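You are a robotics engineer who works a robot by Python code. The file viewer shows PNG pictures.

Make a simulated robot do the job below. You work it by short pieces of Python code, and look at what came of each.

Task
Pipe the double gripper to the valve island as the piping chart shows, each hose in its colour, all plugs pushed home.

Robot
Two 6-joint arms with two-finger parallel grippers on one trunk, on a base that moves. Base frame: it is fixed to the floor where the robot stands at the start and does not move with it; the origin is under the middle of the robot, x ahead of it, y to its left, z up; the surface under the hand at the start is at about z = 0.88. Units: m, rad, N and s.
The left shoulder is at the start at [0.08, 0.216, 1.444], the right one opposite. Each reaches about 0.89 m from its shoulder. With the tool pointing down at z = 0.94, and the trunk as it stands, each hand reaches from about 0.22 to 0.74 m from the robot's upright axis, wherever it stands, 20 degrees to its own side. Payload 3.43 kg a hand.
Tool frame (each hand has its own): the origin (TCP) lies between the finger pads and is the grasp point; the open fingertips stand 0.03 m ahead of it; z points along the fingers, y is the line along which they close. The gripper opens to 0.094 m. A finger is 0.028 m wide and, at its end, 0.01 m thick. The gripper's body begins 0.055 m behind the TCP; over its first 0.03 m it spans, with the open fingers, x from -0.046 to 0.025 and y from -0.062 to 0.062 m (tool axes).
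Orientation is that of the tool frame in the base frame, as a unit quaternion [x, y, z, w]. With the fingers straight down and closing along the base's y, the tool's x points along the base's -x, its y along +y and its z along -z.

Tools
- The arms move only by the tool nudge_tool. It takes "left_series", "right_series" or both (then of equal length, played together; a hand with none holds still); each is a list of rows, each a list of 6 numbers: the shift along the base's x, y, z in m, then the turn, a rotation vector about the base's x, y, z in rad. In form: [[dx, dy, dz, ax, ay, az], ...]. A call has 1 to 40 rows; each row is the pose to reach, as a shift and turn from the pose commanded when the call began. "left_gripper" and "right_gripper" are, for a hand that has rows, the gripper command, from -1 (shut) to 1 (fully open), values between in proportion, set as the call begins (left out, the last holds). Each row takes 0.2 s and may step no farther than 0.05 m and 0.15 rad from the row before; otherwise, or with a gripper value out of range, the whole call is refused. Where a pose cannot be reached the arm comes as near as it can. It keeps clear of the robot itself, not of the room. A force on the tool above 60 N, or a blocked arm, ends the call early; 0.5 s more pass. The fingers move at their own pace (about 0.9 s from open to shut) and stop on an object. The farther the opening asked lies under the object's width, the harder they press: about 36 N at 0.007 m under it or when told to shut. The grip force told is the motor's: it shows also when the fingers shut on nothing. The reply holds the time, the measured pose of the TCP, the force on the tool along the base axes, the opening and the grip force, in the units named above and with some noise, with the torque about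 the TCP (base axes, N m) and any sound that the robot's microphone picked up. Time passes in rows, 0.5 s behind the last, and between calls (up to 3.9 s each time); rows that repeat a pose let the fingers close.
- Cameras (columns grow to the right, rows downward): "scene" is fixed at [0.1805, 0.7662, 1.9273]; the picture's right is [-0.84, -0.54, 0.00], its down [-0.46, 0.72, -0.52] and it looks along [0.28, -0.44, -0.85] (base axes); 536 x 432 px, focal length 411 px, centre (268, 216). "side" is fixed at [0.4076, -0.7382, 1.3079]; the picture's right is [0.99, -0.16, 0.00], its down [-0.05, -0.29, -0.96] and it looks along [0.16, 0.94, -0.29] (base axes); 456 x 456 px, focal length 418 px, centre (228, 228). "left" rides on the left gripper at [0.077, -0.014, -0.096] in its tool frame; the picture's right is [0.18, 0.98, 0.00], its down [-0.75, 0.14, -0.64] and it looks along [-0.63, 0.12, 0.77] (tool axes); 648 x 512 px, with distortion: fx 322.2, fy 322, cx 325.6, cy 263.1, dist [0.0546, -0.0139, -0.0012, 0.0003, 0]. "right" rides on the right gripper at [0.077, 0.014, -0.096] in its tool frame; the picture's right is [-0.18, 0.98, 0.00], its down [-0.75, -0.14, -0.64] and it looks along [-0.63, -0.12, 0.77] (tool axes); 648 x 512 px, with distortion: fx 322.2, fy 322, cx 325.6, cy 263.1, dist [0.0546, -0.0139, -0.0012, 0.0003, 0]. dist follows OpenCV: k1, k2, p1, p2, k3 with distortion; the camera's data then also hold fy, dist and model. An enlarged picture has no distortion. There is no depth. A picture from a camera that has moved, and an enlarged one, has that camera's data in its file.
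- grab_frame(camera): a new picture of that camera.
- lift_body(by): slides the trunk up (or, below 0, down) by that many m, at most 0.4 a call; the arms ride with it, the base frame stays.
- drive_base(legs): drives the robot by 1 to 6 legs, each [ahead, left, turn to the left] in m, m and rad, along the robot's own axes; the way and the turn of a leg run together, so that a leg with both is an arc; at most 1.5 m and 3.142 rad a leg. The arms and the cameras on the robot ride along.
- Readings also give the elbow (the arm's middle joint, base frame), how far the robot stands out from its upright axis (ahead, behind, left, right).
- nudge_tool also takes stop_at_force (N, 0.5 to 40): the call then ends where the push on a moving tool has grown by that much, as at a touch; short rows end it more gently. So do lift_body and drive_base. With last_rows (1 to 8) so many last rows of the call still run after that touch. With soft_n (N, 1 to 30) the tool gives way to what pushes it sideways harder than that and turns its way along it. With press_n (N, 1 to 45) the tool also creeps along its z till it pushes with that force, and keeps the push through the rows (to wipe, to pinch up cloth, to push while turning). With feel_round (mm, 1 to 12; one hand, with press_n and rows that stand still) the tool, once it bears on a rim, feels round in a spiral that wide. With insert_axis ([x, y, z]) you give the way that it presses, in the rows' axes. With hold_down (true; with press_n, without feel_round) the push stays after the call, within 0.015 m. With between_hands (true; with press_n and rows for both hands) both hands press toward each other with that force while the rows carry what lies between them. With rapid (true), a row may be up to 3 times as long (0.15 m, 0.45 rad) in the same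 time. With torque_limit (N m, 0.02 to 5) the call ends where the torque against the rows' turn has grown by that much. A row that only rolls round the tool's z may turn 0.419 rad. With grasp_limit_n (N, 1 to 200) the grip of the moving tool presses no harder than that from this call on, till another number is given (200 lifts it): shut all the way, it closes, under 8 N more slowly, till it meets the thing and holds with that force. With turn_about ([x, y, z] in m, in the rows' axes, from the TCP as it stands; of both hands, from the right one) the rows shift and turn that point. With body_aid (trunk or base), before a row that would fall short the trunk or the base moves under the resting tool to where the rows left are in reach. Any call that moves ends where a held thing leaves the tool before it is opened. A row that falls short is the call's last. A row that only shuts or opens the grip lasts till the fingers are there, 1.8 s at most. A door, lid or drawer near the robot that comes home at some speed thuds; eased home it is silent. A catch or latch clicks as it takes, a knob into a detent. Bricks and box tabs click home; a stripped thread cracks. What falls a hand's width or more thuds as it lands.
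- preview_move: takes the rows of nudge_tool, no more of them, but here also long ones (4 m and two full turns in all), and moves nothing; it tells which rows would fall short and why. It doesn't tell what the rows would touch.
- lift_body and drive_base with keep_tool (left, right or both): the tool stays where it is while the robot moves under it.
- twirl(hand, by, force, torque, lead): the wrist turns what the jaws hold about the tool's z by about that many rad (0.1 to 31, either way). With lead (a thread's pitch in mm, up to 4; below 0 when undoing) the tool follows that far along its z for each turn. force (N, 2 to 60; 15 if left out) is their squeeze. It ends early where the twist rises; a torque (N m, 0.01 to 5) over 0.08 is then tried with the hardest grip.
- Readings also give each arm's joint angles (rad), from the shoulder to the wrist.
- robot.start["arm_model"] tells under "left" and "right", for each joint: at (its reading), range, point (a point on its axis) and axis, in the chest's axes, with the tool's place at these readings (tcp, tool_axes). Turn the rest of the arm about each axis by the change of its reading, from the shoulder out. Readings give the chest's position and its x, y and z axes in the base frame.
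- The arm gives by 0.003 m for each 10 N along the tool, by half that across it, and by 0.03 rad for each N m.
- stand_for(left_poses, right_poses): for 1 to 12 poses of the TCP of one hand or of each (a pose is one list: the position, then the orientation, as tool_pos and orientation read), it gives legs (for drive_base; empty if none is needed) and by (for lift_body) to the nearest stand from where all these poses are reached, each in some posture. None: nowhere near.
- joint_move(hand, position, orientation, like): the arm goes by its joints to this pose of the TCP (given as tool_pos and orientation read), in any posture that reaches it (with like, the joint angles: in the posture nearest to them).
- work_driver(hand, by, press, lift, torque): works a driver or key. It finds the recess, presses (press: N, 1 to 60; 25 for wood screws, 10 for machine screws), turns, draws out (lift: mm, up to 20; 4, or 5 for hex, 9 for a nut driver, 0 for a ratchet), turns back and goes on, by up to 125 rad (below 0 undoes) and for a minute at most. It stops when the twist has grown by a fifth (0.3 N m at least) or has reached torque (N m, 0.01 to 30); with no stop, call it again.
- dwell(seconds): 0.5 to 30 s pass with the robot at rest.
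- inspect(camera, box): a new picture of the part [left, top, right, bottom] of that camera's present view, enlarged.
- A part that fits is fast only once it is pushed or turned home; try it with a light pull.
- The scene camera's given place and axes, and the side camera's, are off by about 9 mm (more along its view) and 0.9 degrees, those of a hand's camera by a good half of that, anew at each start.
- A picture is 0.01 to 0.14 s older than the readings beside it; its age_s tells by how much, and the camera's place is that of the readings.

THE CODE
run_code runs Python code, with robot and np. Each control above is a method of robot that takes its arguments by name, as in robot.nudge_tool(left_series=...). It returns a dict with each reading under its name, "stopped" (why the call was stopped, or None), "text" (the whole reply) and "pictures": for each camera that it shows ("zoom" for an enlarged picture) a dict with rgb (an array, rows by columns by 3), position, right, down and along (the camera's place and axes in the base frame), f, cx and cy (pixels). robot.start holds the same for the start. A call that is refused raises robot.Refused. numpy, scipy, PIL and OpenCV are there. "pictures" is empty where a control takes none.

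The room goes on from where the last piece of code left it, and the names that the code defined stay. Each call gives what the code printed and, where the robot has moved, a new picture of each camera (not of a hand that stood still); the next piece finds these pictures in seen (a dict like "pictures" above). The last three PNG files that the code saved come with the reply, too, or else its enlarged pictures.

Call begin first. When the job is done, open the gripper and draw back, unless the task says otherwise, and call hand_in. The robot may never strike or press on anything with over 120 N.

Request:
begin()

```text
The code runs in /workdir/runs/start0.
t: 0.0
left_tool_pos: [0.2027, 0.2474, 0.9986]
left_orientation: [0.001, 1.0, 0.001, 0.0]
left_wrist_force: [0.0, -0.4, 0.0]
left_ft_torque: [0.01, 0.02, 0.01]
left_width: 0.0938
left_grasp_force: 0.1
left_joint angles: [0.244, -0.628, 0.0, 2.553, 0.0, -1.925, -0.244]
left_elbow: [-0.0983, 0.1743, 1.134]
right_tool_pos: [0.5873, 0.0477, 0.9998]
right_orientation: [-0.001, 1.0, 0.0, 0.0]
right_wrist_force: [0.7, -0.8, -0.2]
right_ft_torque: [-0.01, 0.0, -0.02]
right_width: 0.094
right_grasp_force: 0.0
right_joint angles: [-0.478, 0.667, 0.0, 1.093, 0.0, -1.759, 0.478]
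right_elbow: [0.305, -0.0991, 1.1808]
trunk travel left (down, up): [-0.775, 0.065]
robot x, y, heading: [0.0024, -0.0017, -0.002]
stands out: [0.639, 0.332, 0.308, 0.31]
chest position: [0.0005, -0.0006, 1.4431]
chest axes: [[1.0, 0.0, -0.0002], [0.0, 1.0, -0.0001], [0.0002, 0.0001, 1.0]]
at 0 s; pictures: scene, right, left, side
```

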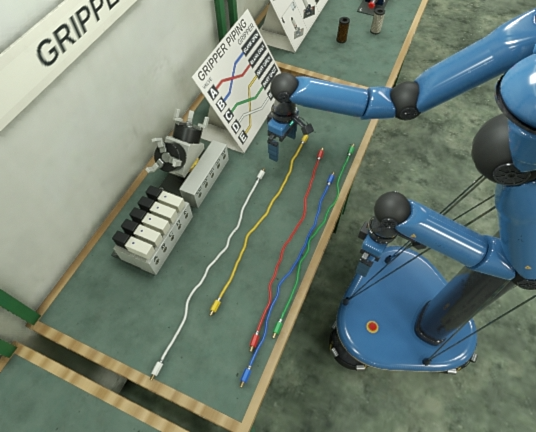

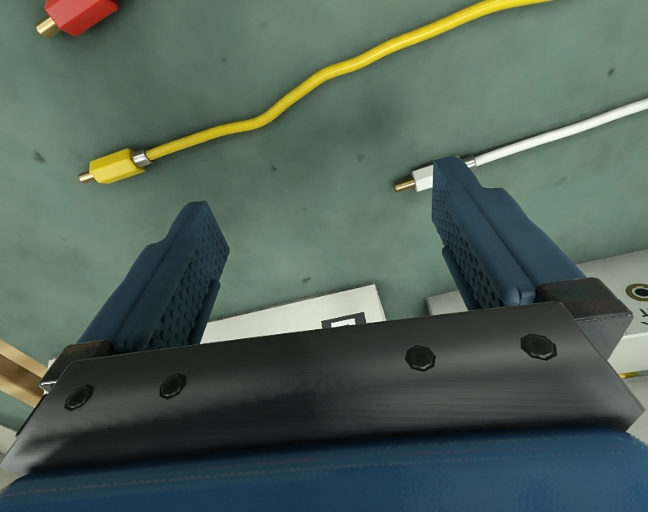

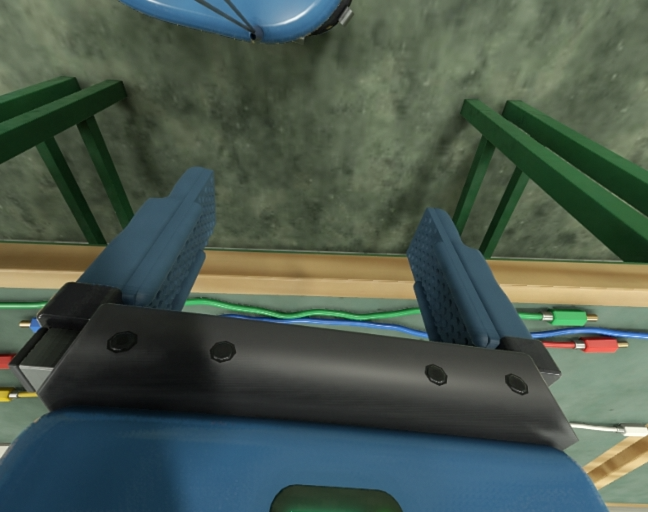

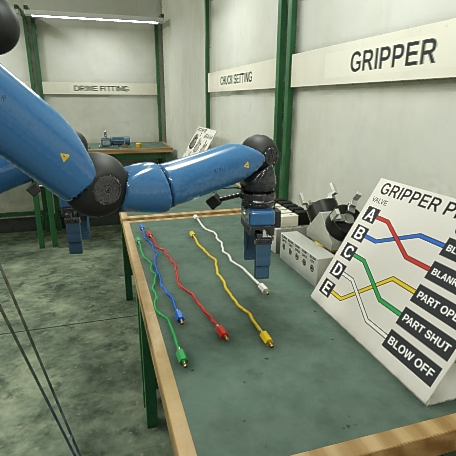

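```python
import json
from PIL import Image
print(robot.start.keys())
for k,v in robot.start.items():
    if k not in('pictures',): print(k, v)
for c,p in robot.start['pictures'].items():
    print(c,{k:v for k,v in p.items() if k!='rgb'})
r=robot.inspect(camera='scene',box=[180,0,300,160]); Image.fromarray(r['pictures']['zoom']['rgb']).save('a.png')
r=robot.inspect(camera='scene',box=[100,100,250,290]); Image.fromarray(r['pictures']['zoom']['rgb']).save('b.png')
r=robot.inspect(camera='side',box=[300,170,456,410]); Image.fromarray(r['pictures']['zoom']['rgb']).save('c.png')
print({k:v for k,v in r['pictures']['zoom'].items() if k!='rgb'}, r['pictures']['zoom']['rgb'].shape)
```

```text
dict_keys(['stopped', 'text', 't', 'left_tool_pos', 'left_orientation', 'left_wrist_force', 'left_ft_torque', 'left_width', 'left_grasp_force', 'left_joint angles', 'left_elbow', 'right_tool_pos', 'right_orientation', 'right_wrist_force', 'right_ft_torque', 'right_width', 'right_grasp_force', 'right_joint angles', 'right_elbow', 'trunk travel left (down, up)', 'robot x, y, heading', 'stands out', 'chest position', 'chest axes', 'pictures', 'arm_model'])
stopped None
text t: 0.0
left_tool_pos: [0.2027, 0.2474, 0.9986]
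left_orientation: [0.001, 1.0, 0.001, 0.0]
left_wrist_force: [0.0, -0.4, 0.0]
left_ft_torque: [0.01, 0.02, 0.01]
left_width: 0.0938
left_grasp_force: 0.1
left_joint angles: [0.244, -0.628, 0.0, 2.553, 0.0, -1.925, -0.244]
left_elbow: [-0.0983, 0.1743, 1.134]
right_tool_pos: [0.5873, 0.0477, 0.9998]
right_orientation: [-0.001, 1.0, 0.0, 0.0]
right_wrist_force: [0.7, -0.8, -0.2]
right_ft_torque: [-0.01, 0.0, -0.02]
right_width: 0.094
right_grasp_force: 0.0
right_joint angles: [-0.478, 0.667, 0.0, 1.093, 0.0, -1.759, 0.478]
right_elbow: [0.305, -0.0991, 1.1808]
trunk travel left (down, up): [-0.775, 0.065]
robot x, y, heading: [0.0024, -0.0017, -0.002]
stands out: [0.639, 0.332, 0.308, 0.31]
chest position: [0.0005, -0.0006, 1.4431]
chest axes: [[1.0, 0.0, -0.0002], [0.0, 1.0, -0.0001], [0.0002, 0.0001, 1.0]]
t 0.0
left_tool_pos [0.2027, 0.2474, 0.9986]
left_orientation [0.001, 1.0, 0.001, 0.0]
left_wrist_force [0.0, -0.4, 0.0]
left_ft_torque [0.01, 0.02, 0.01]
left_width 0.0938
left_grasp_force 0.1
left_joint angles [0.244, -0.628, 0.0, 2.553, 0.0, -1.925, -0.244]
left_elbow [-0.0983, 0.1743, 1.134]
right_tool_pos [0.5873, 0.0477, 0.9998]
right_orientation [-0.001, 1.0, 0.0, 0.0]
right_wrist_force [0.7, -0.8, -0.2]
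right_ft_torque [-0.01, 0.0, -0.02]
right_width 0.094
right_grasp_force 0.0
right_joint angles [-0.478, 0.667, 0.0, 1.093, 0.0, -1.759, 0.478]
right_elbow [0.305, -0.0991, 1.1808]
trunk travel left (down, up) [-0.775, 0.065]
robot x, y, heading [0.0024, -0.0017, -0.002]
stands out [0.639, 0.332, 0.308, 0.31]
chest position [0.0005, -0.0006, 1.4431]
chest axes [[1.0, 0.0, -0.0002], [0.0, 1.0, -0.0001], [0.0002, 0.0001, 1.0]]
arm_model {'left': {'at': [0.24435, -0.62902, 0.0, 2.55272, 0.0, -1.9251, -0.24417], 'range': [[-1.8675, 1.8675], [-1.15192, 2.16421], [0.0, 0.0], [0.03491, 2.56563], [-2.86234, 2.86234], [-2.00713, 2.00713], [-3.00197, 3.00197]], 'point': [[0.0798, 0.2155, 0.1021], [0.0798, 0.2155, 0.0002], [0.0177, 0.2001, -0.0877], [-0.0981, 0.1712, -0.3146], [0.0069, 0.1974, -0.3142], [0.2035, 0.2464, -0.2396], [0.2034, 0.2464, -0.3096]], 'axis': [[-0.0002, -0.0001, 1.0], [0.2419, -0.9703, 0.0], [0.0, 0.0, 0.0], [0.2419, -0.9703, 0.0], [-0.9105, -0.227, -0.3457], [0.2419, -0.9703, -0.0001], [0.0013, 0.0003, 1.0]], 'slides': [False, False, False, False, False, False, False], 'tcp': [0.2032, 0.2463, -0.4446], 'tool_axes': [[-1.0, -0.0001, 0.0013], [-0.0001, 1.0, -0.0003], [-0.0013, -0.0003, -1.0]]}, 'right': {'at': [-0.47857, 0.66706, 0.0, 1.0924, 0.0, -1.75947, 0.47857], 'range': [[-1.8675, 1.8675], [-1.15192, 2.16421], [0.0, 0.0], [0.03491, 2.56563], [-2.86234, 2.86234], [-2.00713, 2.00713], [-3.00197, 3.00197]], 'point': [[0.0798, -0.2157, 0.1021], [0.0798, -0.2157, 0.0002], [0.1395, -0.1847, -0.0852], [0.3047, -0.0991, -0.2616], [0.3994, -0.0499, -0.2789], [0.5877, 0.0478, -0.2384], [0.5877, 0.0478, -0.3084]], 'axis': [[0.0002, 0.0001, -1.0], [0.4604, -0.8877, 0.0], [0.0, 0.0, 0.0], [0.4604, -0.8877, 0.0], [0.8719, 0.4523, 0.1876], [0.4604, -0.8877, 0.0001], [0.0002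, 0.0, -1.0]], 'slides': [False, False, False, False, False, False, False], 'tcp': [0.5878, 0.0478, -0.4434], 'tool_axes': [[-1.0, 0.0, -0.0002], [0.0, 1.0, 0.0], [0.0002, 0.0, -1.0]]}}
scene {'position': array([0.1805, 0.7662, 1.9273]), 'right': array([-0.8435, -0.5371,  0.    ]), 'down': array([-0.4578,  0.7191, -0.5228]), 'along': array([ 0.2808, -0.441 , -0.8525]), 'f': 411.1, 'cx': 268.0, 'cy': 216.0, 'age_s': 0.112}
right {'position': array([0.5122, 0.062 , 1.0962]), 'right': array([1.862e-01, 9.825e-01, 1.000e-04]), 'down': array([ 0.7544, -0.143 ,  0.6407]), 'along': array([ 0.6295, -0.1192, -0.7678]), 'f': 322.2, 'cx': 325.6, 'cy': 263.1, 'fy': 322.0, 'dist': array([ 0.0546, -0.0139, -0.0012,  0.0003,  0.    ]), 'model': 'radial', 'age_s': 0.029}
left {'position': array([0.1283, 0.2332, 1.0953]), 'right': array([-1.852e-01,  9.827e-01, -8.000e-04]), 'down': array([0.7544, 0.1426, 0.6407]), 'along': array([ 0.6298,  0.1181, -0.7678]), 'f': 322.2, 'cx': 325.6, 'cy': 263.1, 'fy': 322.0, 'dist': array([ 0.0546, -0.0139, -0.0012,  0.0003,  0.    ]), 'model': 'radial', 'age_s': 0.019}
side {'position': array([ 0.4076, -0.7382,  1.3079]), 'right': array([ 0.9867, -0.1626,  0.    ]), 'down': array([-0.0471, -0.2858, -0.9571]), 'along': array([ 0.1556,  0.9444, -0.2896]), 'f': 417.8, 'cx': 228.0, 'cy': 228.0, 'age_s': 0.107}
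{'position': array([ 0.4076, -0.7382,  1.3079]), 'right': array([ 0.9867, -0.1626,  0.    ]), 'down': array([-0.0471, -0.2858, -0.9571]), 'along': array([ 0.1556,  0.9444, -0.2896]), 'f': 793.8, 'cx': 22.8, 'cy': 110.2, 'age_s': 0.107} (456, 456, 3)
at 0 s; pictures: a.png, b.png, c.png
```

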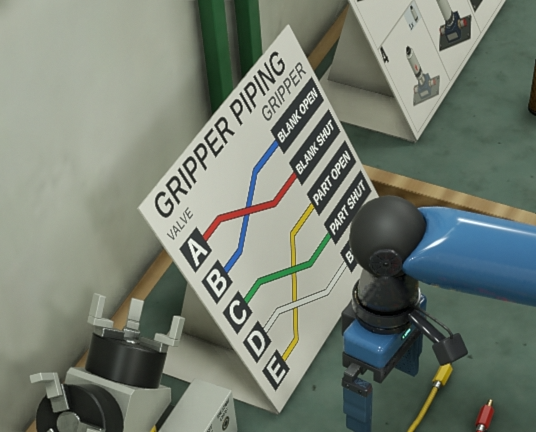

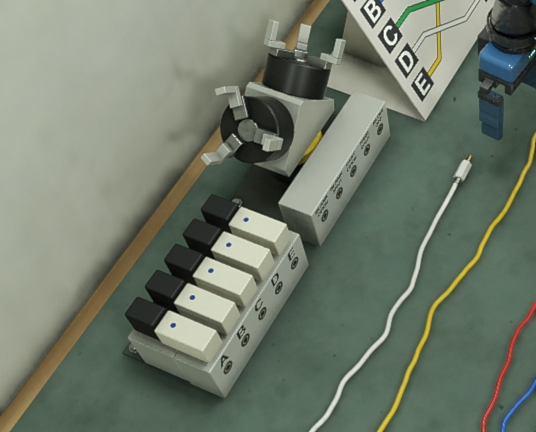

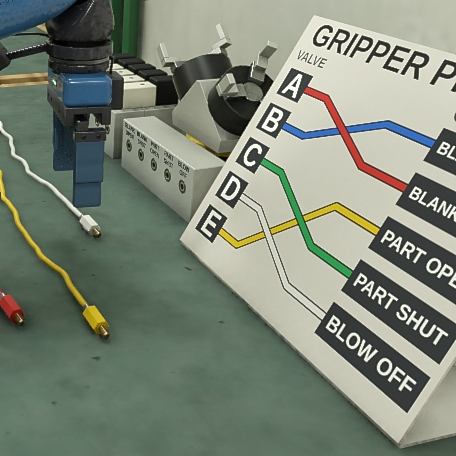

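```python
import cv2
from scipy.spatial.transform import Rotation as Rot
def ray(p,u,v):
    if 'dist' in p and p.get('dist') is not None:
        K=np.array([[p['f'],0,p['cx']],[0,p.get('fy',p['f']),p['cy']],[0,0,1]])
        x,y=cv2.undistortPoints(np.array([[[u,v]]],float),K,np.array(p['dist']))[0,0]
    else:
        x,y=(u-p['cx'])/p['f'],(v-p['cy'])/p['f']
    d=x*np.array(p['right'])+y*np.array(p['down'])+np.array(p['along'])
    return np.array(p['position'],float),d/np.linalg.norm(d)
def onz(p,u,v,z):
    o,d=ray(p,u,v); return o+d*(z-o[2])/d[2]
def proj(p,X):
    X=np.array(X,float)-p['position']
    c=np.array([X@p['right'],X@p['down'],X@p['along']])
    if 'dist' in p and p.get('dist') is not None:
        K=np.array([[p['f'],0,p['cx']],[0,p.get('fy',p['f']),p['cy']],[0,0,1]])
        return cv2.projectPoints(c[None],np.zeros(3),np.zeros(3),K,np.array(p['dist']))[0][0,0]
    return np.array([p['cx']+p['f']*c[0]/c[2],p['cy']+p['f']*c[1]/c[2]])
def tri(obs):
    A=np.zeros((3,3));b=np.zeros(3);rs=[]
    for p,u,v in obs:
        o,d=ray(p,u,v);M=np.eye(3)-np.outer(d,d);A+=M;b+=M@o;rs.append((o,M))
    X=np.linalg.solve(A,b)
    return X,[float(np.linalg.norm(M@(X-o))) for o,M in rs]
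def save(p,name): Image.fromarray(p['rgb'] if isinstance(p,dict) else p).save(name)
def zoom(cam,box,name=None):
    p=robot.inspect(camera=cam,box=[int(b) for b in box])['pictures']['zoom']
    if name: save(p,name)
    return p
np.set_printoptions(precision=4,suppress=True,linewidth=150)
S=robot.start['pictures']['scene']; D=robot.start['pictures']['side']
for n,(u,v) in dict(w1=(261,174),w2=(157,369),y1=(305,138),y2=(215,307),r1=(321,153),r2=(254,343),b1=(331,179),b2=(246,378),g1=(351,150),g2=(277,329)).items():
    print(n,onz(S,u,v,0.887))
for n,(u,v) in dict(w1=(263,288),y1=(266,338),r1=(222,332),b1=(179,315),g1=(181,357)).items():
    print(n,onz(D,u,v,0.887))
z1=zoom('scene',[130,190,210,280],'a.png')
z2=zoom('scene',[170,135,240,215],'b.png')
z3=zoom('side',[255,185,345,285],'c.png')
```

```text
w1 [0.6256 0.1083 0.887 ]
w2 [0.5165 0.738  0.887 ]
y1 [ 0.5834 -0.098   0.887 ]
y2 [0.4902 0.5378 0.887 ]
r1 [ 0.5067 -0.0695  0.887 ]
r2 [0.353  0.5604 0.887 ]
b1 [0.4294 0.0067 0.887 ]
b2 [0.3235 0.6395 0.887 ]
g1 [ 0.4296 -0.1338  0.887 ]
g2 [0.323  0.4998 0.887 ]
w1 [0.6358 0.1387 0.887 ]
y1 [ 0.5886 -0.0742  0.887 ]
r1 [ 0.511 -0.04   0.887]
b1 [0.4335 0.04   0.887 ]
g1 [ 0.4292 -0.1092  0.887 ]
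at 0 s; pictures: a.png, b.png, c.png
```

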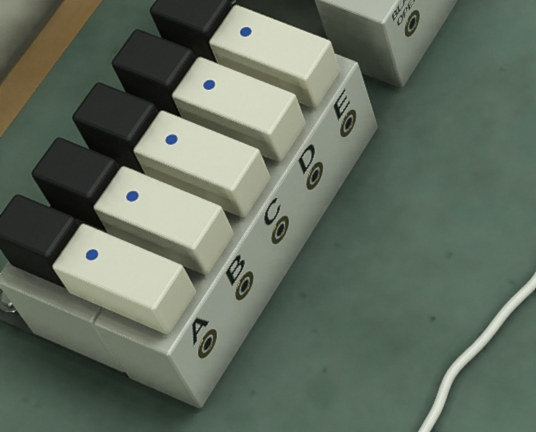

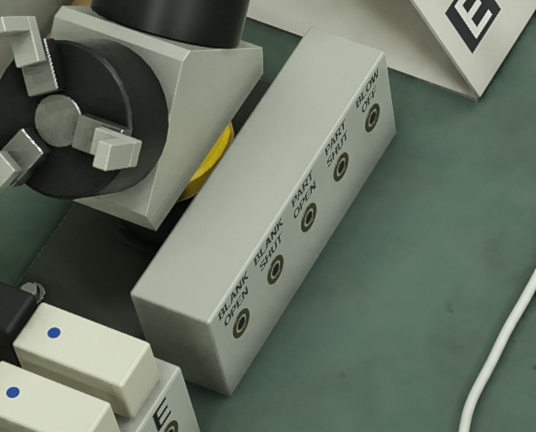

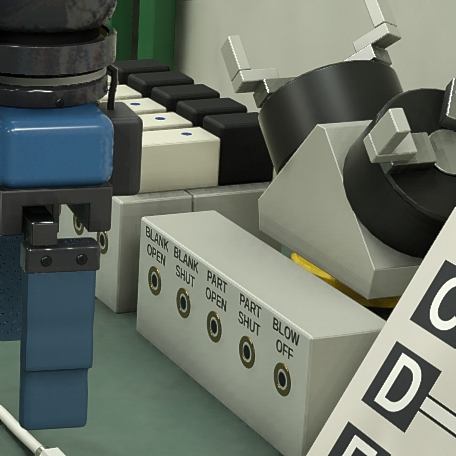

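```python
gs=[(241,323),(275,269),(308,217),(341,166),(372,117)]
gd=[(155,281),(184,303),(214,327),(247,352),(283,379)]
for a,b in zip(gs,gd): print(tri([(z2,*a),(z3,*b)]))
print('corners',onz(z2,231,394,.88),onz(z2,396,133,.88),onz(z1,200,407,.88),onz(z1,377,127,.88))
for a in [(207,343),(244,285),(280,230),(315,175),(348,122)]: print(onz(z1,*a,0.92))
R0=robot.start['pictures']['right']
print('yellow',onz(R0,84,178,.887),onz(R0,135,160,.887),'white',onz(R0,396,186,.887),'red',onz(R0,42,30,.887))
print('card corner',onz(R0,376,284,.88),'block',onz(R0,427,297,.88))
```

```text
(array([0.7254, 0.293 , 0.9282]), [0.006775644491763417, 0.006775644491763291])
(array([0.7313, 0.2539, 0.9281]), [0.00645725583140791, 0.006457255831408059])
(array([0.7369, 0.215 , 0.9278]), [0.005918161617568978, 0.005918161617568857])
(array([0.7425, 0.1755, 0.928 ]), [0.005751355260482785, 0.0057513552604829005])
(array([0.7485, 0.1365, 0.9278]), [0.005600194430222565, 0.005600194430222432])
corners [0.719  0.3138 0.88  ] [0.7495 0.1113 0.88  ] [0.6836 0.5498 0.88  ] [0.7143 0.3465 0.88  ]
[0.6866 0.5262 0.92  ]
[0.6926 0.487  0.92  ]
[0.6981 0.4482 0.92  ]
[0.7042 0.4085 0.92  ]
[0.7107 0.3691 0.92  ]
yellow [ 0.5796 -0.1174  0.887 ] [ 0.5739 -0.077   0.887 ] white [0.6237 0.0911 0.887 ] red [ 0.5039 -0.0845  0.887 ]
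card corner [0.7228 0.0694 0.88  ] block [0.7488 0.1155 0.88  ]
at 0 s; pictures: none, as the robot has not moved
```

```python
L0=robot.start['pictures']['left']
for uv in [(123,85),(76,80),(465,100),(508,102),(135,228),(455,230),(255,40),(350,15)]: print(uv,onz(L0,*uv,0.0))
for uv in [(30,243),(300,250),(620,263)]: print('edge',uv,onz(L0,*uv,0.85),onz(L0,*uv,0.88))
for uv in [(249,430),(330,218),(378,118)]: print('edge S',onz(S,*uv,0.88))
def quat_yaw(yaw,pitch=0.0):
    # tool down, plug nose (-tool x) pointing along yaw; pitch>0: fingers lean forward
    R=Rot.from_euler('z',yaw)*Rot.from_euler('y',-pitch)*Rot.from_quat([0,1,0,0])
    return R.as_quat()
Y0=np.radians(8.5)
lp=[[0.67,0.52,0.95,*quat_yaw(Y0)],[0.69,0.37,0.95,*quat_yaw(Y0)],[0.516,0.738,0.91,*quat_yaw(Y0+1.57)],[0.323,0.5,0.91,*quat_yaw(Y0+1.57)],[0.323,0.64,0.91,*quat_yaw(Y0+1.57)]]
rp=[[0.71,0.29,0.95,*quat_yaw(Y0)],[0.73,0.135,0.95,*quat_yaw(Y0)],[0.58,-0.1,0.91,*quat_yaw(Y0-1.57)],[0.43,-0.13,0.91,*quat_yaw(Y0-1.57)],[0.43,0.02,0.91,*quat_yaw(Y0-1.57)]]
print(robot.stand_for(left_poses=[list(map(float,p)) for p in lp],right_poses=[list(map(float,p)) for p in rp]))
```

```text
(123, 85) [ 0.4623 -0.317   0.    ]
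(76, 80) [ 0.4766 -0.4468  0.    ]
(465, 100) [0.3079 0.7008 0.    ]
(508, 102) [0.2913 0.8319 0.    ]
(135, 228) [ 0.9893 -0.381   0.    ]
(455, 230) [0.7585 0.8833 0.    ]
(255, 40) [0.2744 0.0613 0.    ]
(350, 15) [0.1734 0.3066 0.    ]
edge (30, 243) [0.3566 0.0009 0.85  ] [0.3287 0.0293 0.88  ]
edge (300, 250) [0.318  0.2438 0.85  ] [0.2948 0.2425 0.88  ]
edge (620, 263) [0.2774 0.548  0.85  ] [0.2591 0.5095 0.88  ]
edge S [0.2564 0.7272 0.88  ]
edge S [0.3659 0.1311 0.88  ]
edge S [ 0.4168 -0.3218  0.88  ]
{'stopped': None, 'text': 'legs: None\nby: None', 'legs': None, 'by': None, 'pictures': {}}
at 0 s; pictures: scene, side
```

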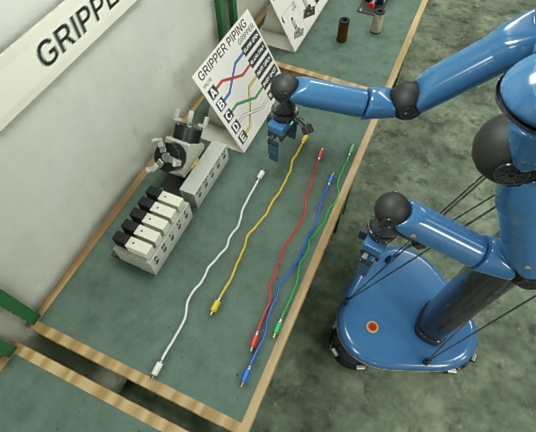

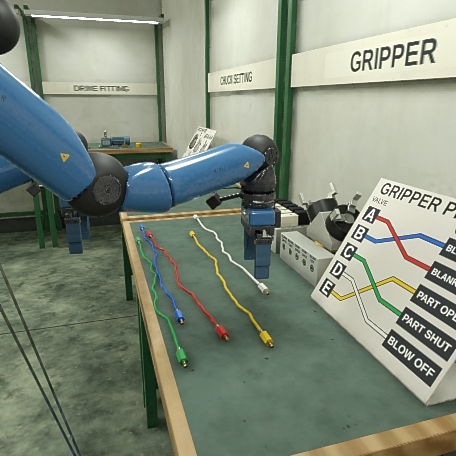

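```python
f=lambda L:[list(map(float,p)) for p in L]
for i,p in enumerate(lp): print('L',i,robot.stand_for(left_poses=f([p]))['text'].replace('\n',' '))
for i,p in enumerate(rp): print('R',i,robot.stand_for(right_poses=f([p]))['text'].replace('\n',' '))
print(robot.stand_for(left_poses=f(lp))['text'])
print(robot.stand_for(right_poses=f(rp))['text'])
print(robot.stand_for(left_poses=f(lp[:2]),right_poses=f(rp[:2]))['text'])
```

```text
L 0 legs: [[0.15, 0.15, 0.0]] by: 0.0
L 1 legs: [[0.15, 0.075, 0.0]] by: 0.0
L 2 legs: [[0.15, 0.15, 0.0]] by: -0.1
L 3 legs: [] by: 0.0
L 4 legs: [] by: -0.1
R 0 legs: [[0.15, 0.3, 0.0], [0.0, 0.0, 0.262]] by: 0.0
R 1 legs: [[0.225, 0.075, 0.0], [0.0, 0.0, 0.262]] by: 0.0
R 2 legs: [[0.075, 0.0, 0.0]] by: 0.0
R 3 legs: [] by: 0.0
R 4 legs: [] by: 0.0
legs: None
by: None
legs: [[0.15, 0.3, 0.0]]
by: 0.0
legs: [[0.225, 0.075, 0.0], [0.0, 0.0, 0.262]]
by: 0.0
at 0 s; pictures: scene, side
```

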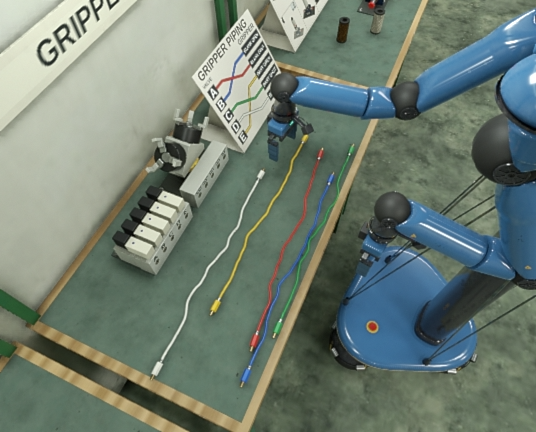

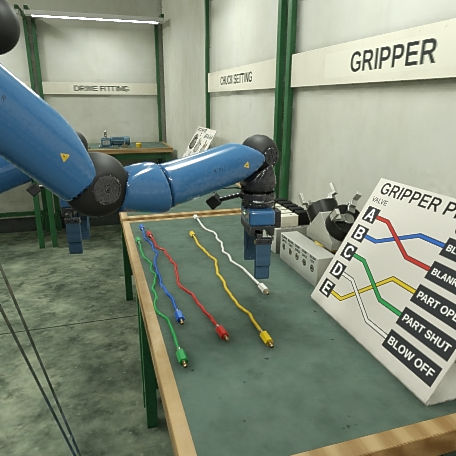

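```python
def ik2(h,dz):
    L1,L2=0.3643,0.320
    d=np.hypot(h,dz)
    c=(d*d-L1*L1-L2*L2)/(2*L1*L2)
    if abs(c)>1: return None
    e=np.arccos(c); a=np.arctan2(h,dz)-np.arctan2(L2*np.sin(e),L1+L2*np.cos(e))
    j2=a-0.102; j4=e+0.218
    return np.array([j2,j4,-(j2+j4),d])
for n0 in (0.09,0.12,0.15):
  for cz in (1.443,1.39):
    print('n0',n0,'cz',cz)
    for nm,(n,t,z,s) in dict(gL=(.394,.446,.91,1),gLup=(.394,.446,1.0,1),wL=(.62,.653,.91,1),E=(.745,.258,.95,1),A=(.745,.418,.95,1),bR=(.426,-.057,.91,-1),BO=(.745,.182,.95,-1)).items():
        h=np.hypot(n-n0-.08,t-.22-s*.2156)
        print('  ',nm,round(h,3),ik2(h,cz-z-.205))
```

```text
n0 0.09 cz 1.443
   gL 0.224 [-0.3655  2.1265 -1.761   0.3973]
   gLup 0.224 [-0.3033  2.3709 -2.0676  0.327 ]
   wL 0.5 [ 0.4147  1.237  -1.6516  0.5978]
   E 0.602 [ 0.8125  0.6675 -1.48    0.6672]
   A 0.575 [ 0.6796  0.9151 -1.5947  0.6433]
   bR 0.263 [-0.2539  2.0412 -1.7873  0.4206]
   BO 0.602 [ 0.8125  0.6675 -1.48    0.6672]
n0 0.09 cz 1.39
   gL 0.224 [-0.3399  2.2763 -1.9364  0.3548]
   gLup 0.224 [-0.2189  2.4911 -2.2722  0.2907]
   wL 0.5 [ 0.4221  1.3912 -1.8134  0.5704]
   E 0.602 [ 0.7825  0.8913 -1.6738  0.6461]
   A 0.575 [ 0.6779  1.0841 -1.7619  0.6214]
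   bR 0.263 [-0.2253  2.186  -1.9606  0.3807]
   BO 0.602 [ 0.7825  0.8913 -1.6738  0.6461]
n0 0.12 cz 1.443
   gL 0.194 [-0.4534  2.1841 -1.7307  0.3812]
   gLup 0.194 [-0.3973  2.4368 -2.0395  0.3072]
   wL 0.473 [ 0.3312  1.3638 -1.6951  0.5755]
   E 0.573 [ 0.6709  0.9307 -1.6017  0.6415]
   A 0.545 [ 0.5647  1.1167 -1.6814  0.6167]
   bR 0.234 [-0.3367  2.1058 -1.7691  0.403 ]
   BO 0.573 [ 0.6709  0.9307 -1.6017  0.6415]
n0 0.12 cz 1.39
   gL 0.194 [-0.432   2.3382 -1.9062  0.3367]
   gLup 0.194 [-0.3122  2.5638 -2.2516  0.2683]
   wL 0.473 [ 0.3449  1.51   -1.8548  0.5471]
   E 0.573 [ 0.6705  1.0973 -1.7678  0.6195]
   A 0.545 [ 0.5776  1.2609 -1.8385  0.5938]
   bR 0.234 [-0.3101  2.2542 -1.9441  0.3612]
   BO 0.573 [ 0.6705  1.0973 -1.7678  0.6195]
n0 0.15 cz 1.443
   gL 0.164 [-0.5435  2.2346 -1.6911  0.3669]
   gLup 0.164 [-0.4971  2.4959 -1.9988  0.2892]
   wL 0.447 [ 0.2535  1.4756 -1.7291  0.554 ]
   E 0.545 [ 0.5629  1.1198 -1.6827  0.6162]
   A 0.515 [ 0.4657  1.281  -1.7467  0.5903]
   bR 0.205 [-0.4206  2.1636 -1.743   0.387 ]
   BO 0.545 [ 0.5629  1.1198 -1.6827  0.6162]
n0 0.15 cz 1.39
   gL 0.164 [-0.5282  2.3932 -1.865   0.3204]
   gLup 0.164 [-0.4139  2.6305 -2.2166  0.2474]
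   wL 0.447 [ 0.2717  1.6169 -1.8886  0.5244]
   E 0.545 [ 0.576   1.2637 -1.8397  0.5933]
   A 0.515 [ 0.4876  1.4127 -1.9003  0.5664]
   bR 0.205 [-0.3974  2.316  -1.9186  0.3432]
   BO 0.545 [ 0.576   1.2637 -1.8397  0.5933]
at 0 s; pictures: none, as the robot has not moved
```

```python
ST={'r':robot.start}
def upd(r):
    if 'left_tool_pos' in r: ST['r']=r
    return r
def pose(h):
    r=ST['r']; return np.array(r[h+'_tool_pos']),Rot.from_quat(r[h+'_orientation'])
def RY(yaw,pitch=0.0): return Rot.from_quat(quat_yaw(yaw,pitch))
def brief(r,h):
    p,R=pose(h); M=R.as_matrix()
    print(f"t={r['t']:.1f} {h} pos={p} yaw={np.degrees(np.arctan2(-M[1,0],-M[0,0])):.1f} z={M[:,2]} F={r[h+'_wrist_force']} T={r[h+'_ft_torque']} w={r[h+'_width']} g={r[h+'_grasp_force']} stop={r['stopped']}")
def rows_to(h,wps,step=0.025,astep=0.1,hold=0):
    p0,R0=pose(h); rows=[]; pp,Rp=p0,R0
    for p,R in wps:
        p=np.array(pp if p is None else p,float); R=Rp if R is None else R
        rv=(R*Rp.inv()).as_rotvec()
        n=max(1,int(np.ceil(max(np.linalg.norm(p-pp)/step,np.linalg.norm(rv)/astep))))
        for i in range(1,n+1):
            s=i/n
            rows.append([*(pp+(p-pp)*s-p0),*(Rot.from_rotvec(rv*s)*Rp*R0.inv()).as_rotvec()])
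        pp,Rp=p,R
    rows+= [rows[-1]]*hold
    return [[float(x) for x in r] for r in rows]
def go(h,p=None,R=None,via=(),grip=None,step=0.025,astep=0.1,hold=0,quiet=False,**kw):
    rows=rows_to(h,list(via)+[(p,R)],step,astep,hold)
    a={h+'_series':rows}
    if grip is not None: a[h+'_gripper']=float(grip)
    r=upd(robot.nudge_tool(**a,**kw))
    if not quiet or r['stopped']: brief(r,h)
    return r
r=go('right',[0.45,-0.1,1.03],RY(0))
print(r['text'])
r=upd(robot.drive_base(legs=[[0.0,0.236,0.0],[0.083,0,0],[0,0,0.15]]))
print(r['text'])
```

```text
t=1.9 right pos=[ 0.5113 -0.0344  1.0156] yaw=0.1 z=[ 0.  0. -1.] F=[0.5, 0.1, 0.4] T=[-0.02, 0.0, 0.02] w=0.094 g=0.0 stop=None
t: 1.9
left_tool_pos: [0.2031, 0.2476, 0.9983]
left_orientation: [0.001, 1.0, 0.001, 0.0]
left_wrist_force: [-0.1, -0.4, -0.3]
left_ft_torque: [0.0, 0.0, 0.02]
left_width: 0.0938
left_grasp_force: 0.2
left_joint angles: [0.244, -0.628, 0.0, 2.552, 0.0, -1.925, -0.244]
left_elbow: [-0.0983, 0.1743, 1.134]
right_tool_pos: [0.5113, -0.0344, 1.0156]
right_orientation: [-0.001, 1.0, 0.0, 0.0]
right_wrist_force: [0.5, 0.1, 0.4]
right_ft_torque: [-0.02, 0.0, 0.02]
right_width: 0.094
right_grasp_force: 0.0
right_joint angles: [-0.398, 0.368, 0.0, 1.644, 0.0, -2.012, 0.398]
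right_elbow: [0.2318, -0.153, 1.1204]
right hand out of reach, approached as far as the arm can: row 6 (row 6: joint 5 at its end (1 is at the shoulder); short by 0.022 m and 0.0 rad)
right joints allow a turn about the tool's z of: [2.618, -3.316]
trunk travel left (down, up): [-0.775, 0.065]
robot x, y, heading: [0.0024, -0.0017, -0.002]
stands out: [0.563, 0.332, 0.309, 0.307]
chest position: [0.0008, -0.0003, 1.4431]
chest axes: [[1.0, 0.0, -0.0004], [0.0, 1.0, -0.0002], [0.0004, 0.0002, 1.0]]
t: 5.6
left_tool_pos: [0.2463, 0.5084, 0.9975]
left_orientation: [-0.075, 0.997, 0.0, 0.0]
left_wrist_force: [-0.8, -1.0, 0.0]
left_ft_torque: [0.01, 0.01, -0.03]
left_width: 0.0938
left_grasp_force: 0.0
left_joint angles: [0.244, -0.628, 0.0, 2.552, 0.0, -1.925, -0.244]
left_elbow: [-0.0396, 0.392, 1.1295]
right_tool_pos: [0.5923, 0.2761, 1.0153]
right_orientation: [-0.074, 0.997, 0.0, 0.0]
right_wrist_force: [0.7, -0.2, 0.1]
right_ft_torque: [0.02, 0.01, 0.01]
right_width: 0.094
right_grasp_force: 0.0
right_joint angles: [-0.398, 0.368, 0.0, 1.644, 0.0, -2.012, 0.398]
right_elbow: [0.3352, 0.1179, 1.1169]
trunk travel left (down, up): [-0.775, 0.065]
robot x, y, heading: [0.0845, 0.2357, 0.147]
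stands out: [0.562, 0.399, 0.366, 0.363]
chest position: [0.0818, 0.2345, 1.443]
chest axes: [[0.9891, 0.1475, 0.0005], [-0.1475, 0.9891, 0.0008], [-0.0004, -0.0008, 1.0]]
at 6 s; pictures: scene, right, left, side
```

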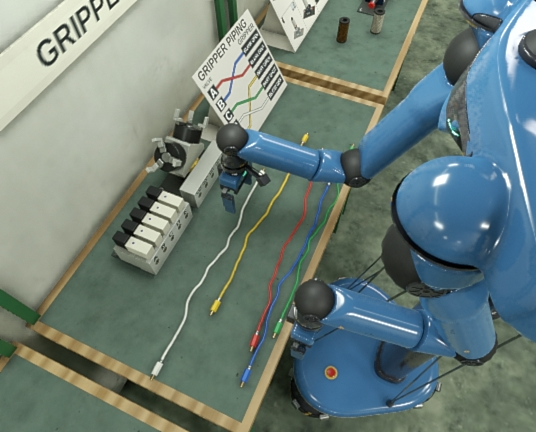

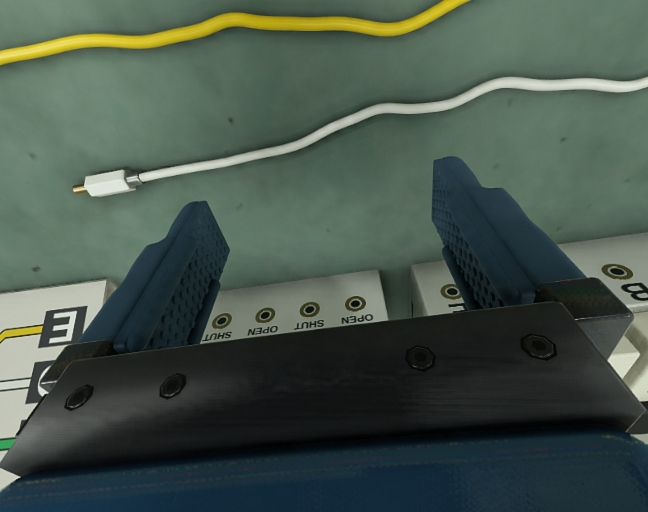

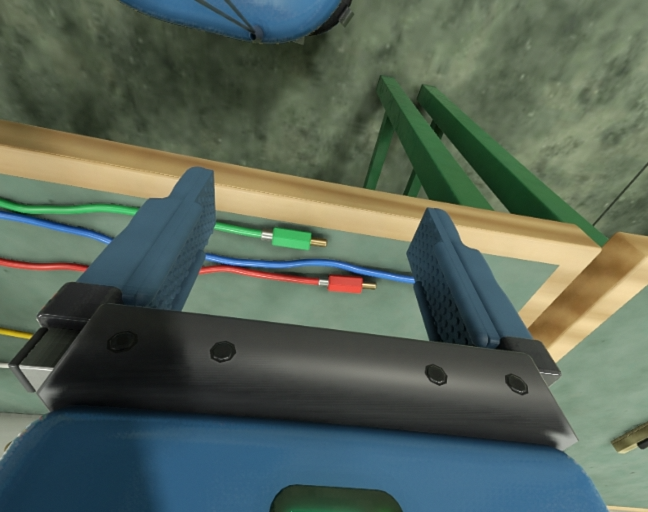

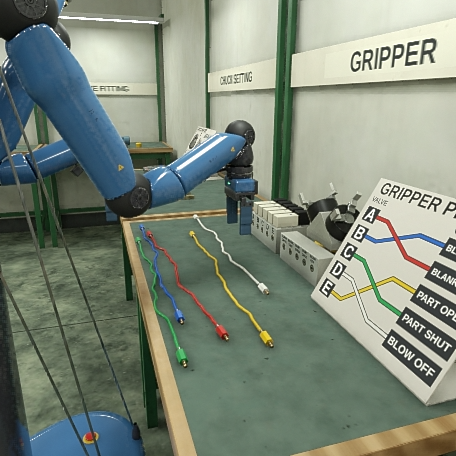

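```python
r=upd(robot.lift_body(by=0.025))
Y0=np.radians(8.5); Nn=np.array([np.cos(Y0),np.sin(Y0),0]); Tt=np.array([-np.sin(Y0),np.cos(Y0),0]); Zz=np.array([0,0,1.])
def P(n,t,z): return n*Nn+t*Tt+z*Zz
def NT(p): return np.array([p@Nn,p@Tt,p[2]])
r=go('right',P(0.68,0.11,0.96),RY(Y0,0.35),hold=2)
p=r['pictures']['right']
uv=proj(p,P(0.761,0.103,0.925)); print(uv)
z=zoom('right',[uv[0]-54,uv[1]-43,uv[0]+54,uv[1]+43],'a.png')
print({k:v for k,v in z.items() if k!='rgb'})
```

```text
t=8.3 right pos=[0.6547 0.2084 0.9615] yaw=8.5 z=[ 0.3361  0.0507 -0.9405] F=[0.5, -0.2, 0.1] T=[-0.02, -0.01, 0.0] w=0.094 g=0.1 stop=None
Traceback (most recent call last):
  File "code8", line 7, in <module>
    p=r['pictures']['right']
      ~~~~~~~~~~~~~^^^^^^^^^
KeyError: 'right'
at 8 s; pictures: scene, right, left, side
```

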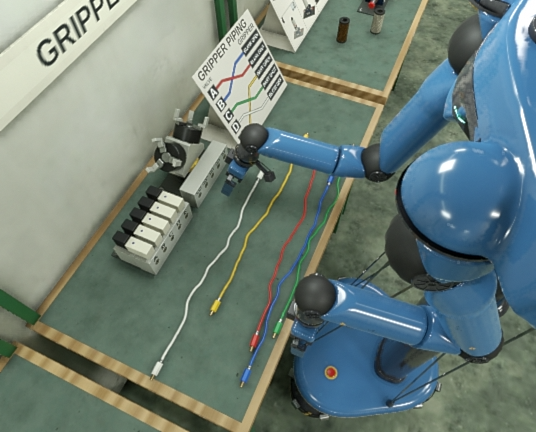

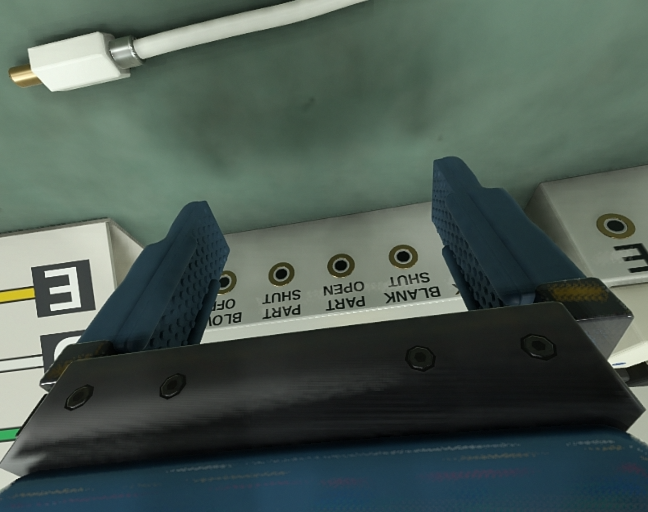

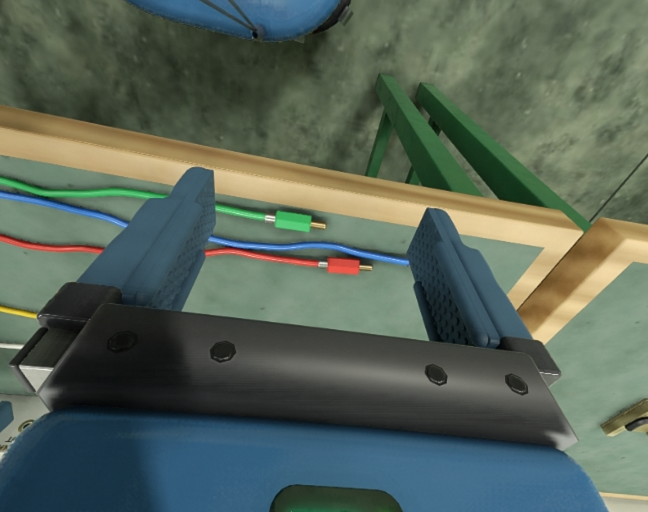

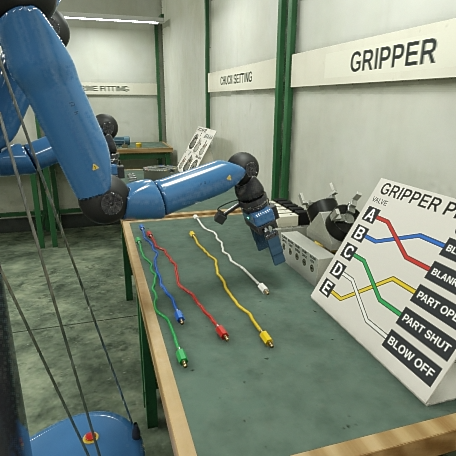

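```python
p=seen['right']
uv=proj(p,P(0.761,0.103,0.925)); print(uv)
z=zoom('right',[uv[0]-54,uv[1]-43,uv[0]+54,uv[1]+43],'a.png')
print({k:v for k,v in z.items() if k!='rgb'})
z=zoom('right',[0,0,162,128],'b.png')
z=zoom('side',[235,262,295,322],'c.png')
r=robot.grab_frame(camera='right'); print(r.keys(), r['text'])
```

```text
[337.1946 274.8462]
{'position': array([0.5493, 0.205 , 1.0259]), 'right': array([0.0262, 0.9975, 0.0652]), 'down': array([ 0.506 , -0.0694,  0.8598]), 'along': array([ 0.8621,  0.0104, -0.5066]), 'f': 1922.6, 'cx': 256.3, 'cy': 191.6, 'age_s': 0.019}
dict_keys(['stopped', 'text', 'taken', 'pictures']) taken
at 8 s; pictures: a.png, b.png, c.png
```

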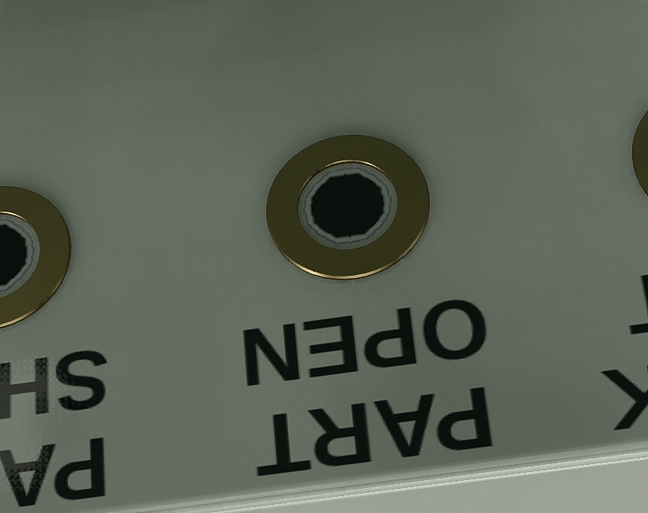

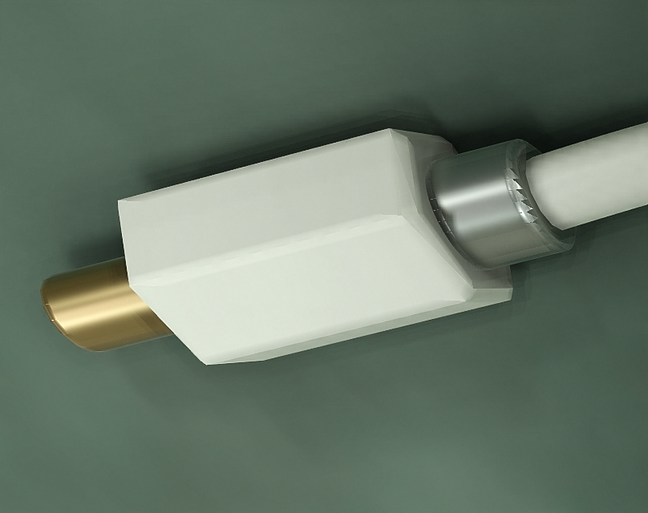

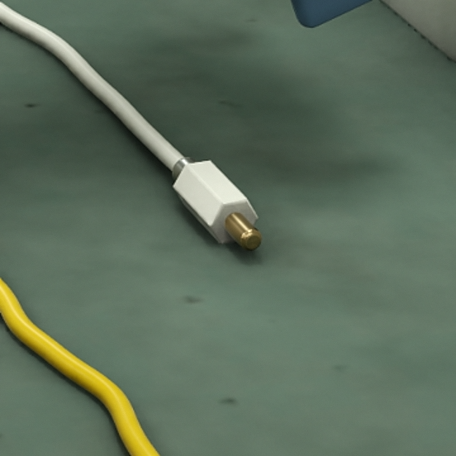

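```python
PORT={'A':P(.761,.418,.925),'B':P(.761,.378,.925),'C':P(.761,.338,.925),'D':P(.761,.298,.925),'E':P(.761,.258,.925),
      'BO':P(.761,.182,.925),'BS':P(.761,.142,.925),'PO':P(.761,.102,.925),'PS':P(.761,.062,.925),'BL':P(.761,.022,.925)}
def rings(z,minarea=300):
    im=cv2.GaussianBlur(z['rgb'].astype(np.float32),(0,0),1.0)
    s=(im[...,0]-im[...,2])/(im.sum(2)/3+8)
    m=((s>0.28)&(im[...,0]<im[...,1]*1.45)).astype(np.uint8)
    m=cv2.morphologyEx(m,cv2.MORPH_CLOSE,np.ones((3,3),np.uint8))
    cs,hi=cv2.findContours(m,cv2.RETR_CCOMP,cv2.CHAIN_APPROX_NONE)
    out=[]
    if hi is None: return out
    for c,h in zip(cs,hi[0]):
        if h[3]!=-1 or h[2]==-1 or cv2.contourArea(c)<minarea or len(c)<20: continue
        e=cv2.fitEllipse(c); (cx,cy),(a,b),an=e
        q=(c[:,0]-[cx,cy])@Rot.from_euler('z',an,degrees=True).as_matrix()[:2,:2]
        rr=np.hypot(q[:,0]/(a/2),q[:,1]/(b/2))
        if rr.std()<0.025: out.append(dict(c=np.array([cx,cy]),a=a,b=b,an=an,err=rr.std(),cont=c[:,0]))
    return out
for i in range(4):
    z=zoom('right',[uv[0]-81,uv[1]-64,uv[0]+81,uv[1]+64])
    print(z['position'],z['along'],z['right'],[(r['c'].round(1),round(r['a'],1),round(r['b'],1),round(r['err'],3)) for r in rings(z)])
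for i in range(3):
    r=upd(robot.dwell(seconds=0.5)); brief(r,'right'); z=robot.grab_frame(camera='right')['pictures']['right']; print(repr(z['position']),z['along'])
```

```text
[0.5493 0.205  1.0259] [ 0.8621  0.0104 -0.5066] [0.0262 0.9975 0.0652] [(array([101.1, 257.4]), 90.5, 107.5, np.float64(0.008)), (array([340.1, 223.1]), 95.0, 109.0, np.float64(0.007)), (array([589.3, 187.5]), 96.6, 114.7, np.float64(0.006))]
[0.5493 0.205  1.0259] [ 0.8621  0.0104 -0.5066] [0.0262 0.9975 0.0652] [(array([101.1, 257.4]), 90.6, 107.6, np.float64(0.008)), (array([340.1, 223.1]), 95.0, 109.0, np.float64(0.007)), (array([589.3, 187.5]), 96.6, 114.7, np.float64(0.007))]
[0.5493 0.205  1.0259] [ 0.8621  0.0104 -0.5066] [0.0262 0.9975 0.0652] [(array([101.1, 257.4]), 90.5, 107.5, np.float64(0.008)), (array([340.1, 223.1]), 95.0, 109.0, np.float64(0.007)), (array([589.2, 187.5]), 96.6, 114.7, np.float64(0.006))]
[0.5493 0.205  1.0259] [ 0.8621  0.0104 -0.5066] [0.0262 0.9975 0.0652] [(array([101.1, 257.4]), 90.5, 107.5, np.float64(0.008)), (array([340.1, 223.1]), 95.1, 109.0, np.float64(0.007)), (array([589.2, 187.5]), 96.6, 114.7, np.float64(0.006))]
t=8.8 right pos=[0.6546 0.2084 0.9615] yaw=8.5 z=[ 0.3361  0.0507 -0.9405] F=[0.1, 0.5, -0.1] T=[0.0, 0.0, 0.01] w=0.094 g=0.1 stop=None
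array([0.5491, 0.205 , 1.0259]) [ 0.8621  0.0101 -0.5066]
t=9.3 right pos=[0.6546 0.2085 0.9615] yaw=8.5 z=[ 0.3361  0.0507 -0.9405] F=[0.1, 0.3, -0.1] T=[-0.03, 0.02, 0.0] w=0.094 g=0.1 stop=None
array([0.5492, 0.2051, 1.0259]) [ 0.862   0.01   -0.5068]
t=9.8 right pos=[0.6546 0.2086 0.9615] yaw=8.5 z=[ 0.3361  0.0507 -0.9405] F=[0.4, 0.1, -0.2] T=[-0.01, 0.01, 0.01] w=0.094 g=0.0 stop=None
array([0.5492, 0.2052, 1.0259]) [ 0.862   0.01   -0.5067]
at 10 s; pictures: scene, side, 035_zoom.png, 036_zoom.png, 037_zoom.png
```

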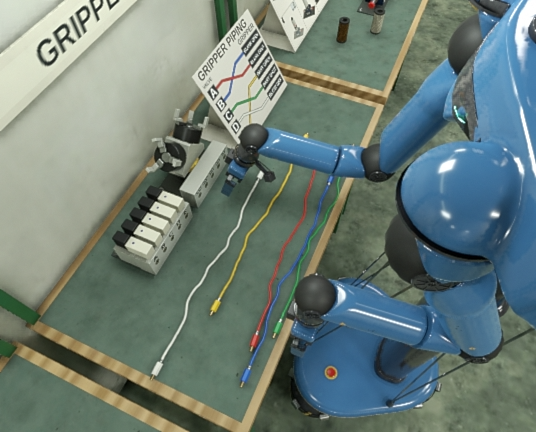

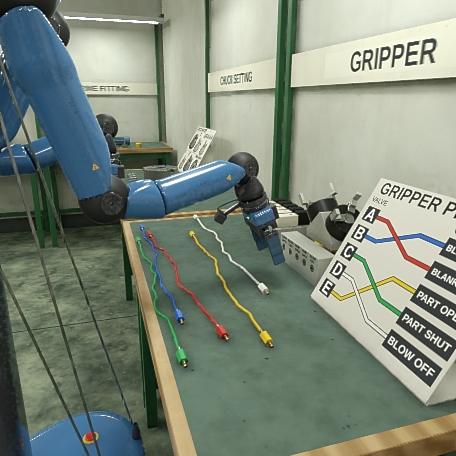

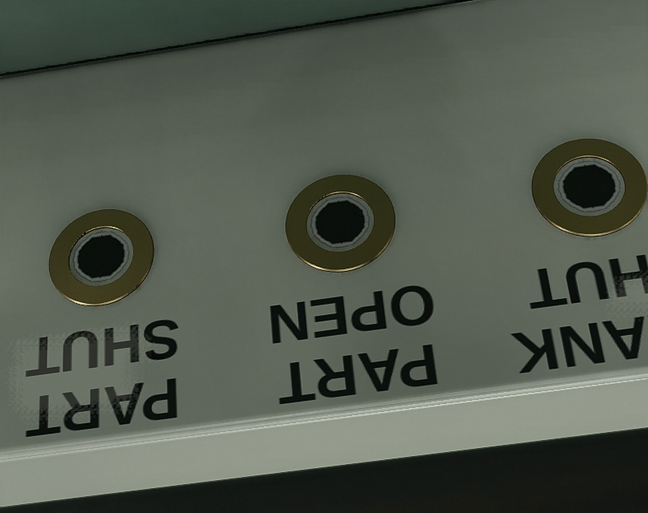

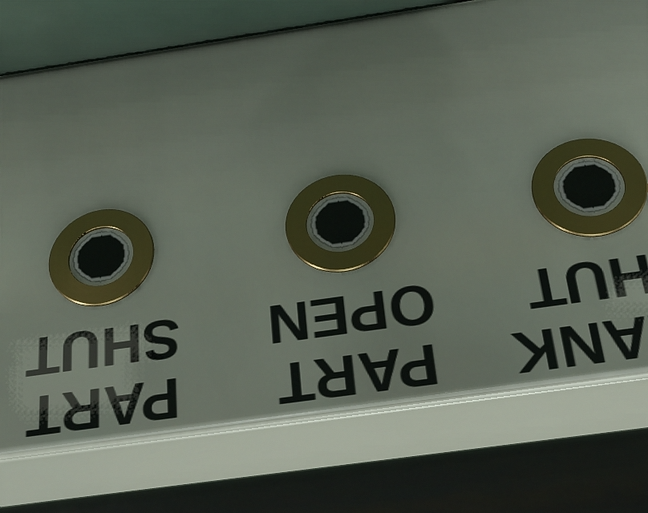

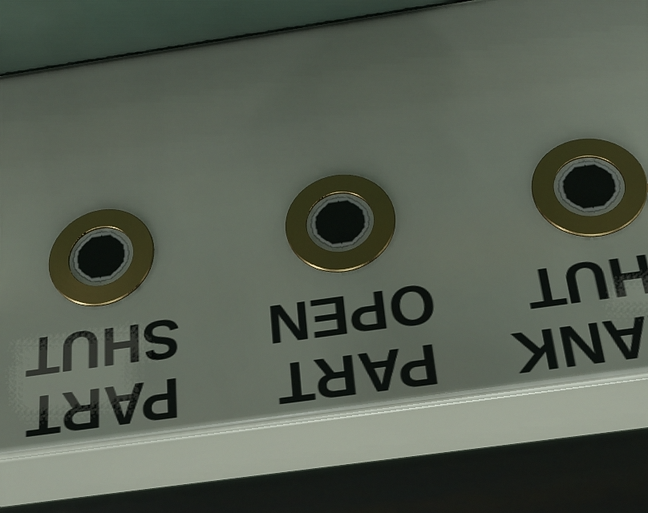

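```python
import time
OBS={'right':[],'left':[]}
def look_ports(h,names=None):
    p=robot.grab_frame(camera=h)['pictures'][h]
    got=[]
    for nm,X in PORT.items():
        if names and nm not in names: continue
        if (X-p['position'])@p['along']<0.05: continue
        uv=proj(p,X)
        if not(60<uv[0]<590 and 45<uv[1]<325): continue
        z=zoom(h,[uv[0]-54,uv[1]-43,uv[0]+54,uv[1]+43])
        e=proj(z,X)
        rs=[r for r in rings(z) if np.linalg.norm(r['c']-e)<0.018*z['f']/np.linalg.norm(X-z['position'])*0.7]
        if len(rs)==1:
            cam={k:v for k,v in z.items() if k!='rgb'}
            OBS[h].append(dict(nm=nm,cam=cam,c=rs[0]['c'],cont=rs[0]['cont'],pose=pose(h))); got.append(nm)
    return got
t0=time.time()
print(look_ports('right'))
for n,t,zz,yaw,pit in [(0.68,0.06,0.95,0,0.0),(0.72,0.10,0.96,0,0),(0.70,0.18,0.96,0,0),(0.66,0.13,0.95,0.5,0.1),(0.66,0.10,0.95,-0.5,0.1),(0.66,0.07,0.96,0,0.6),(0.62,0.15,1.0,0,0.3),(0.70,0.12,1.01,0,-0.2)]:
    r=go('right',P(n,t,zz),RY(Y0+yaw,pit),hold=3)
    print(look_ports('right'))
print(time.time()-t0)
Image.fromarray(robot.grab_frame(camera='right')['pictures']['right']['rgb']).save('a.png')
```

```text
['BS', 'PO', 'PS']
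t=11.3 right pos=[0.6653 0.1615 0.9501] yaw=8.5 z=[ 0.0038  0.0023 -1.    ] F=[-0.2, 0.4, 0.5] T=[0.01, -0.03, -0.03] w=0.094 g=0.0 stop=None
[]
t=12.6 right pos=[0.6957 0.2053 0.9599] yaw=8.6 z=[-0.0058 -0.0024 -1.    ] F=[-0.3, 0.1, 0.0] T=[0.0, -0.01, 0.0] w=0.094 g=0.0 stop=None
['PO', 'PS']
t=14.1 right pos=[0.6672 0.2804 0.9602] yaw=8.5 z=[ 0.004   0.0003 -1.    ] F=[0.5, 0.3, -0.9] T=[0.0, 0.02, 0.01] w=0.094 g=0.0 stop=None
['BO', 'BS', 'PO']
t=16.0 right pos=[0.632  0.226  0.9486] yaw=36.9 z=[ 0.0809  0.0607 -0.9949] F=[0.4, -0.9, 1.2] T=[-0.04, -0.01, -0.04] w=0.094 g=0.1 stop=None
[]
t=18.7 right pos=[0.6378 0.1965 0.9502] yaw=-19.8 z=[ 0.0956 -0.0329 -0.9949] F=[-0.6, 0.4, 0.7] T=[0.01, -0.03, 0.0] w=0.094 g=0.0 stop=None
[]
t=20.8 right pos=[0.643  0.1661 0.96  ] yaw=8.6 z=[ 0.5576  0.078  -0.8264] F=[-0.5, -1.1, 0.3] T=[-0.01, 0.02, -0.03] w=0.094 g=0.0 stop=None
['PO', 'PS', 'BL']
t=22.4 right pos=[0.5906 0.2405 1.0012] yaw=8.2 z=[ 0.2957  0.049  -0.954 ] F=[-0.3, 0.0, 0.3] T=[-0.02, 0.01, 0.01] w=0.094 g=0.1 stop=None
['BO', 'BS', 'PO', 'PS']
t=24.3 right pos=[0.6741 0.2233 1.0082] yaw=8.2 z=[-0.201  -0.0343 -0.979 ] F=[-0.3, -0.1, 0.1] T=[-0.02, -0.02, 0.03] w=0.094 g=0.1 stop=None
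['BS', 'PO', 'PS']
103.85450267791748
at 24 s; pictures: scene, right, side, a.png
```

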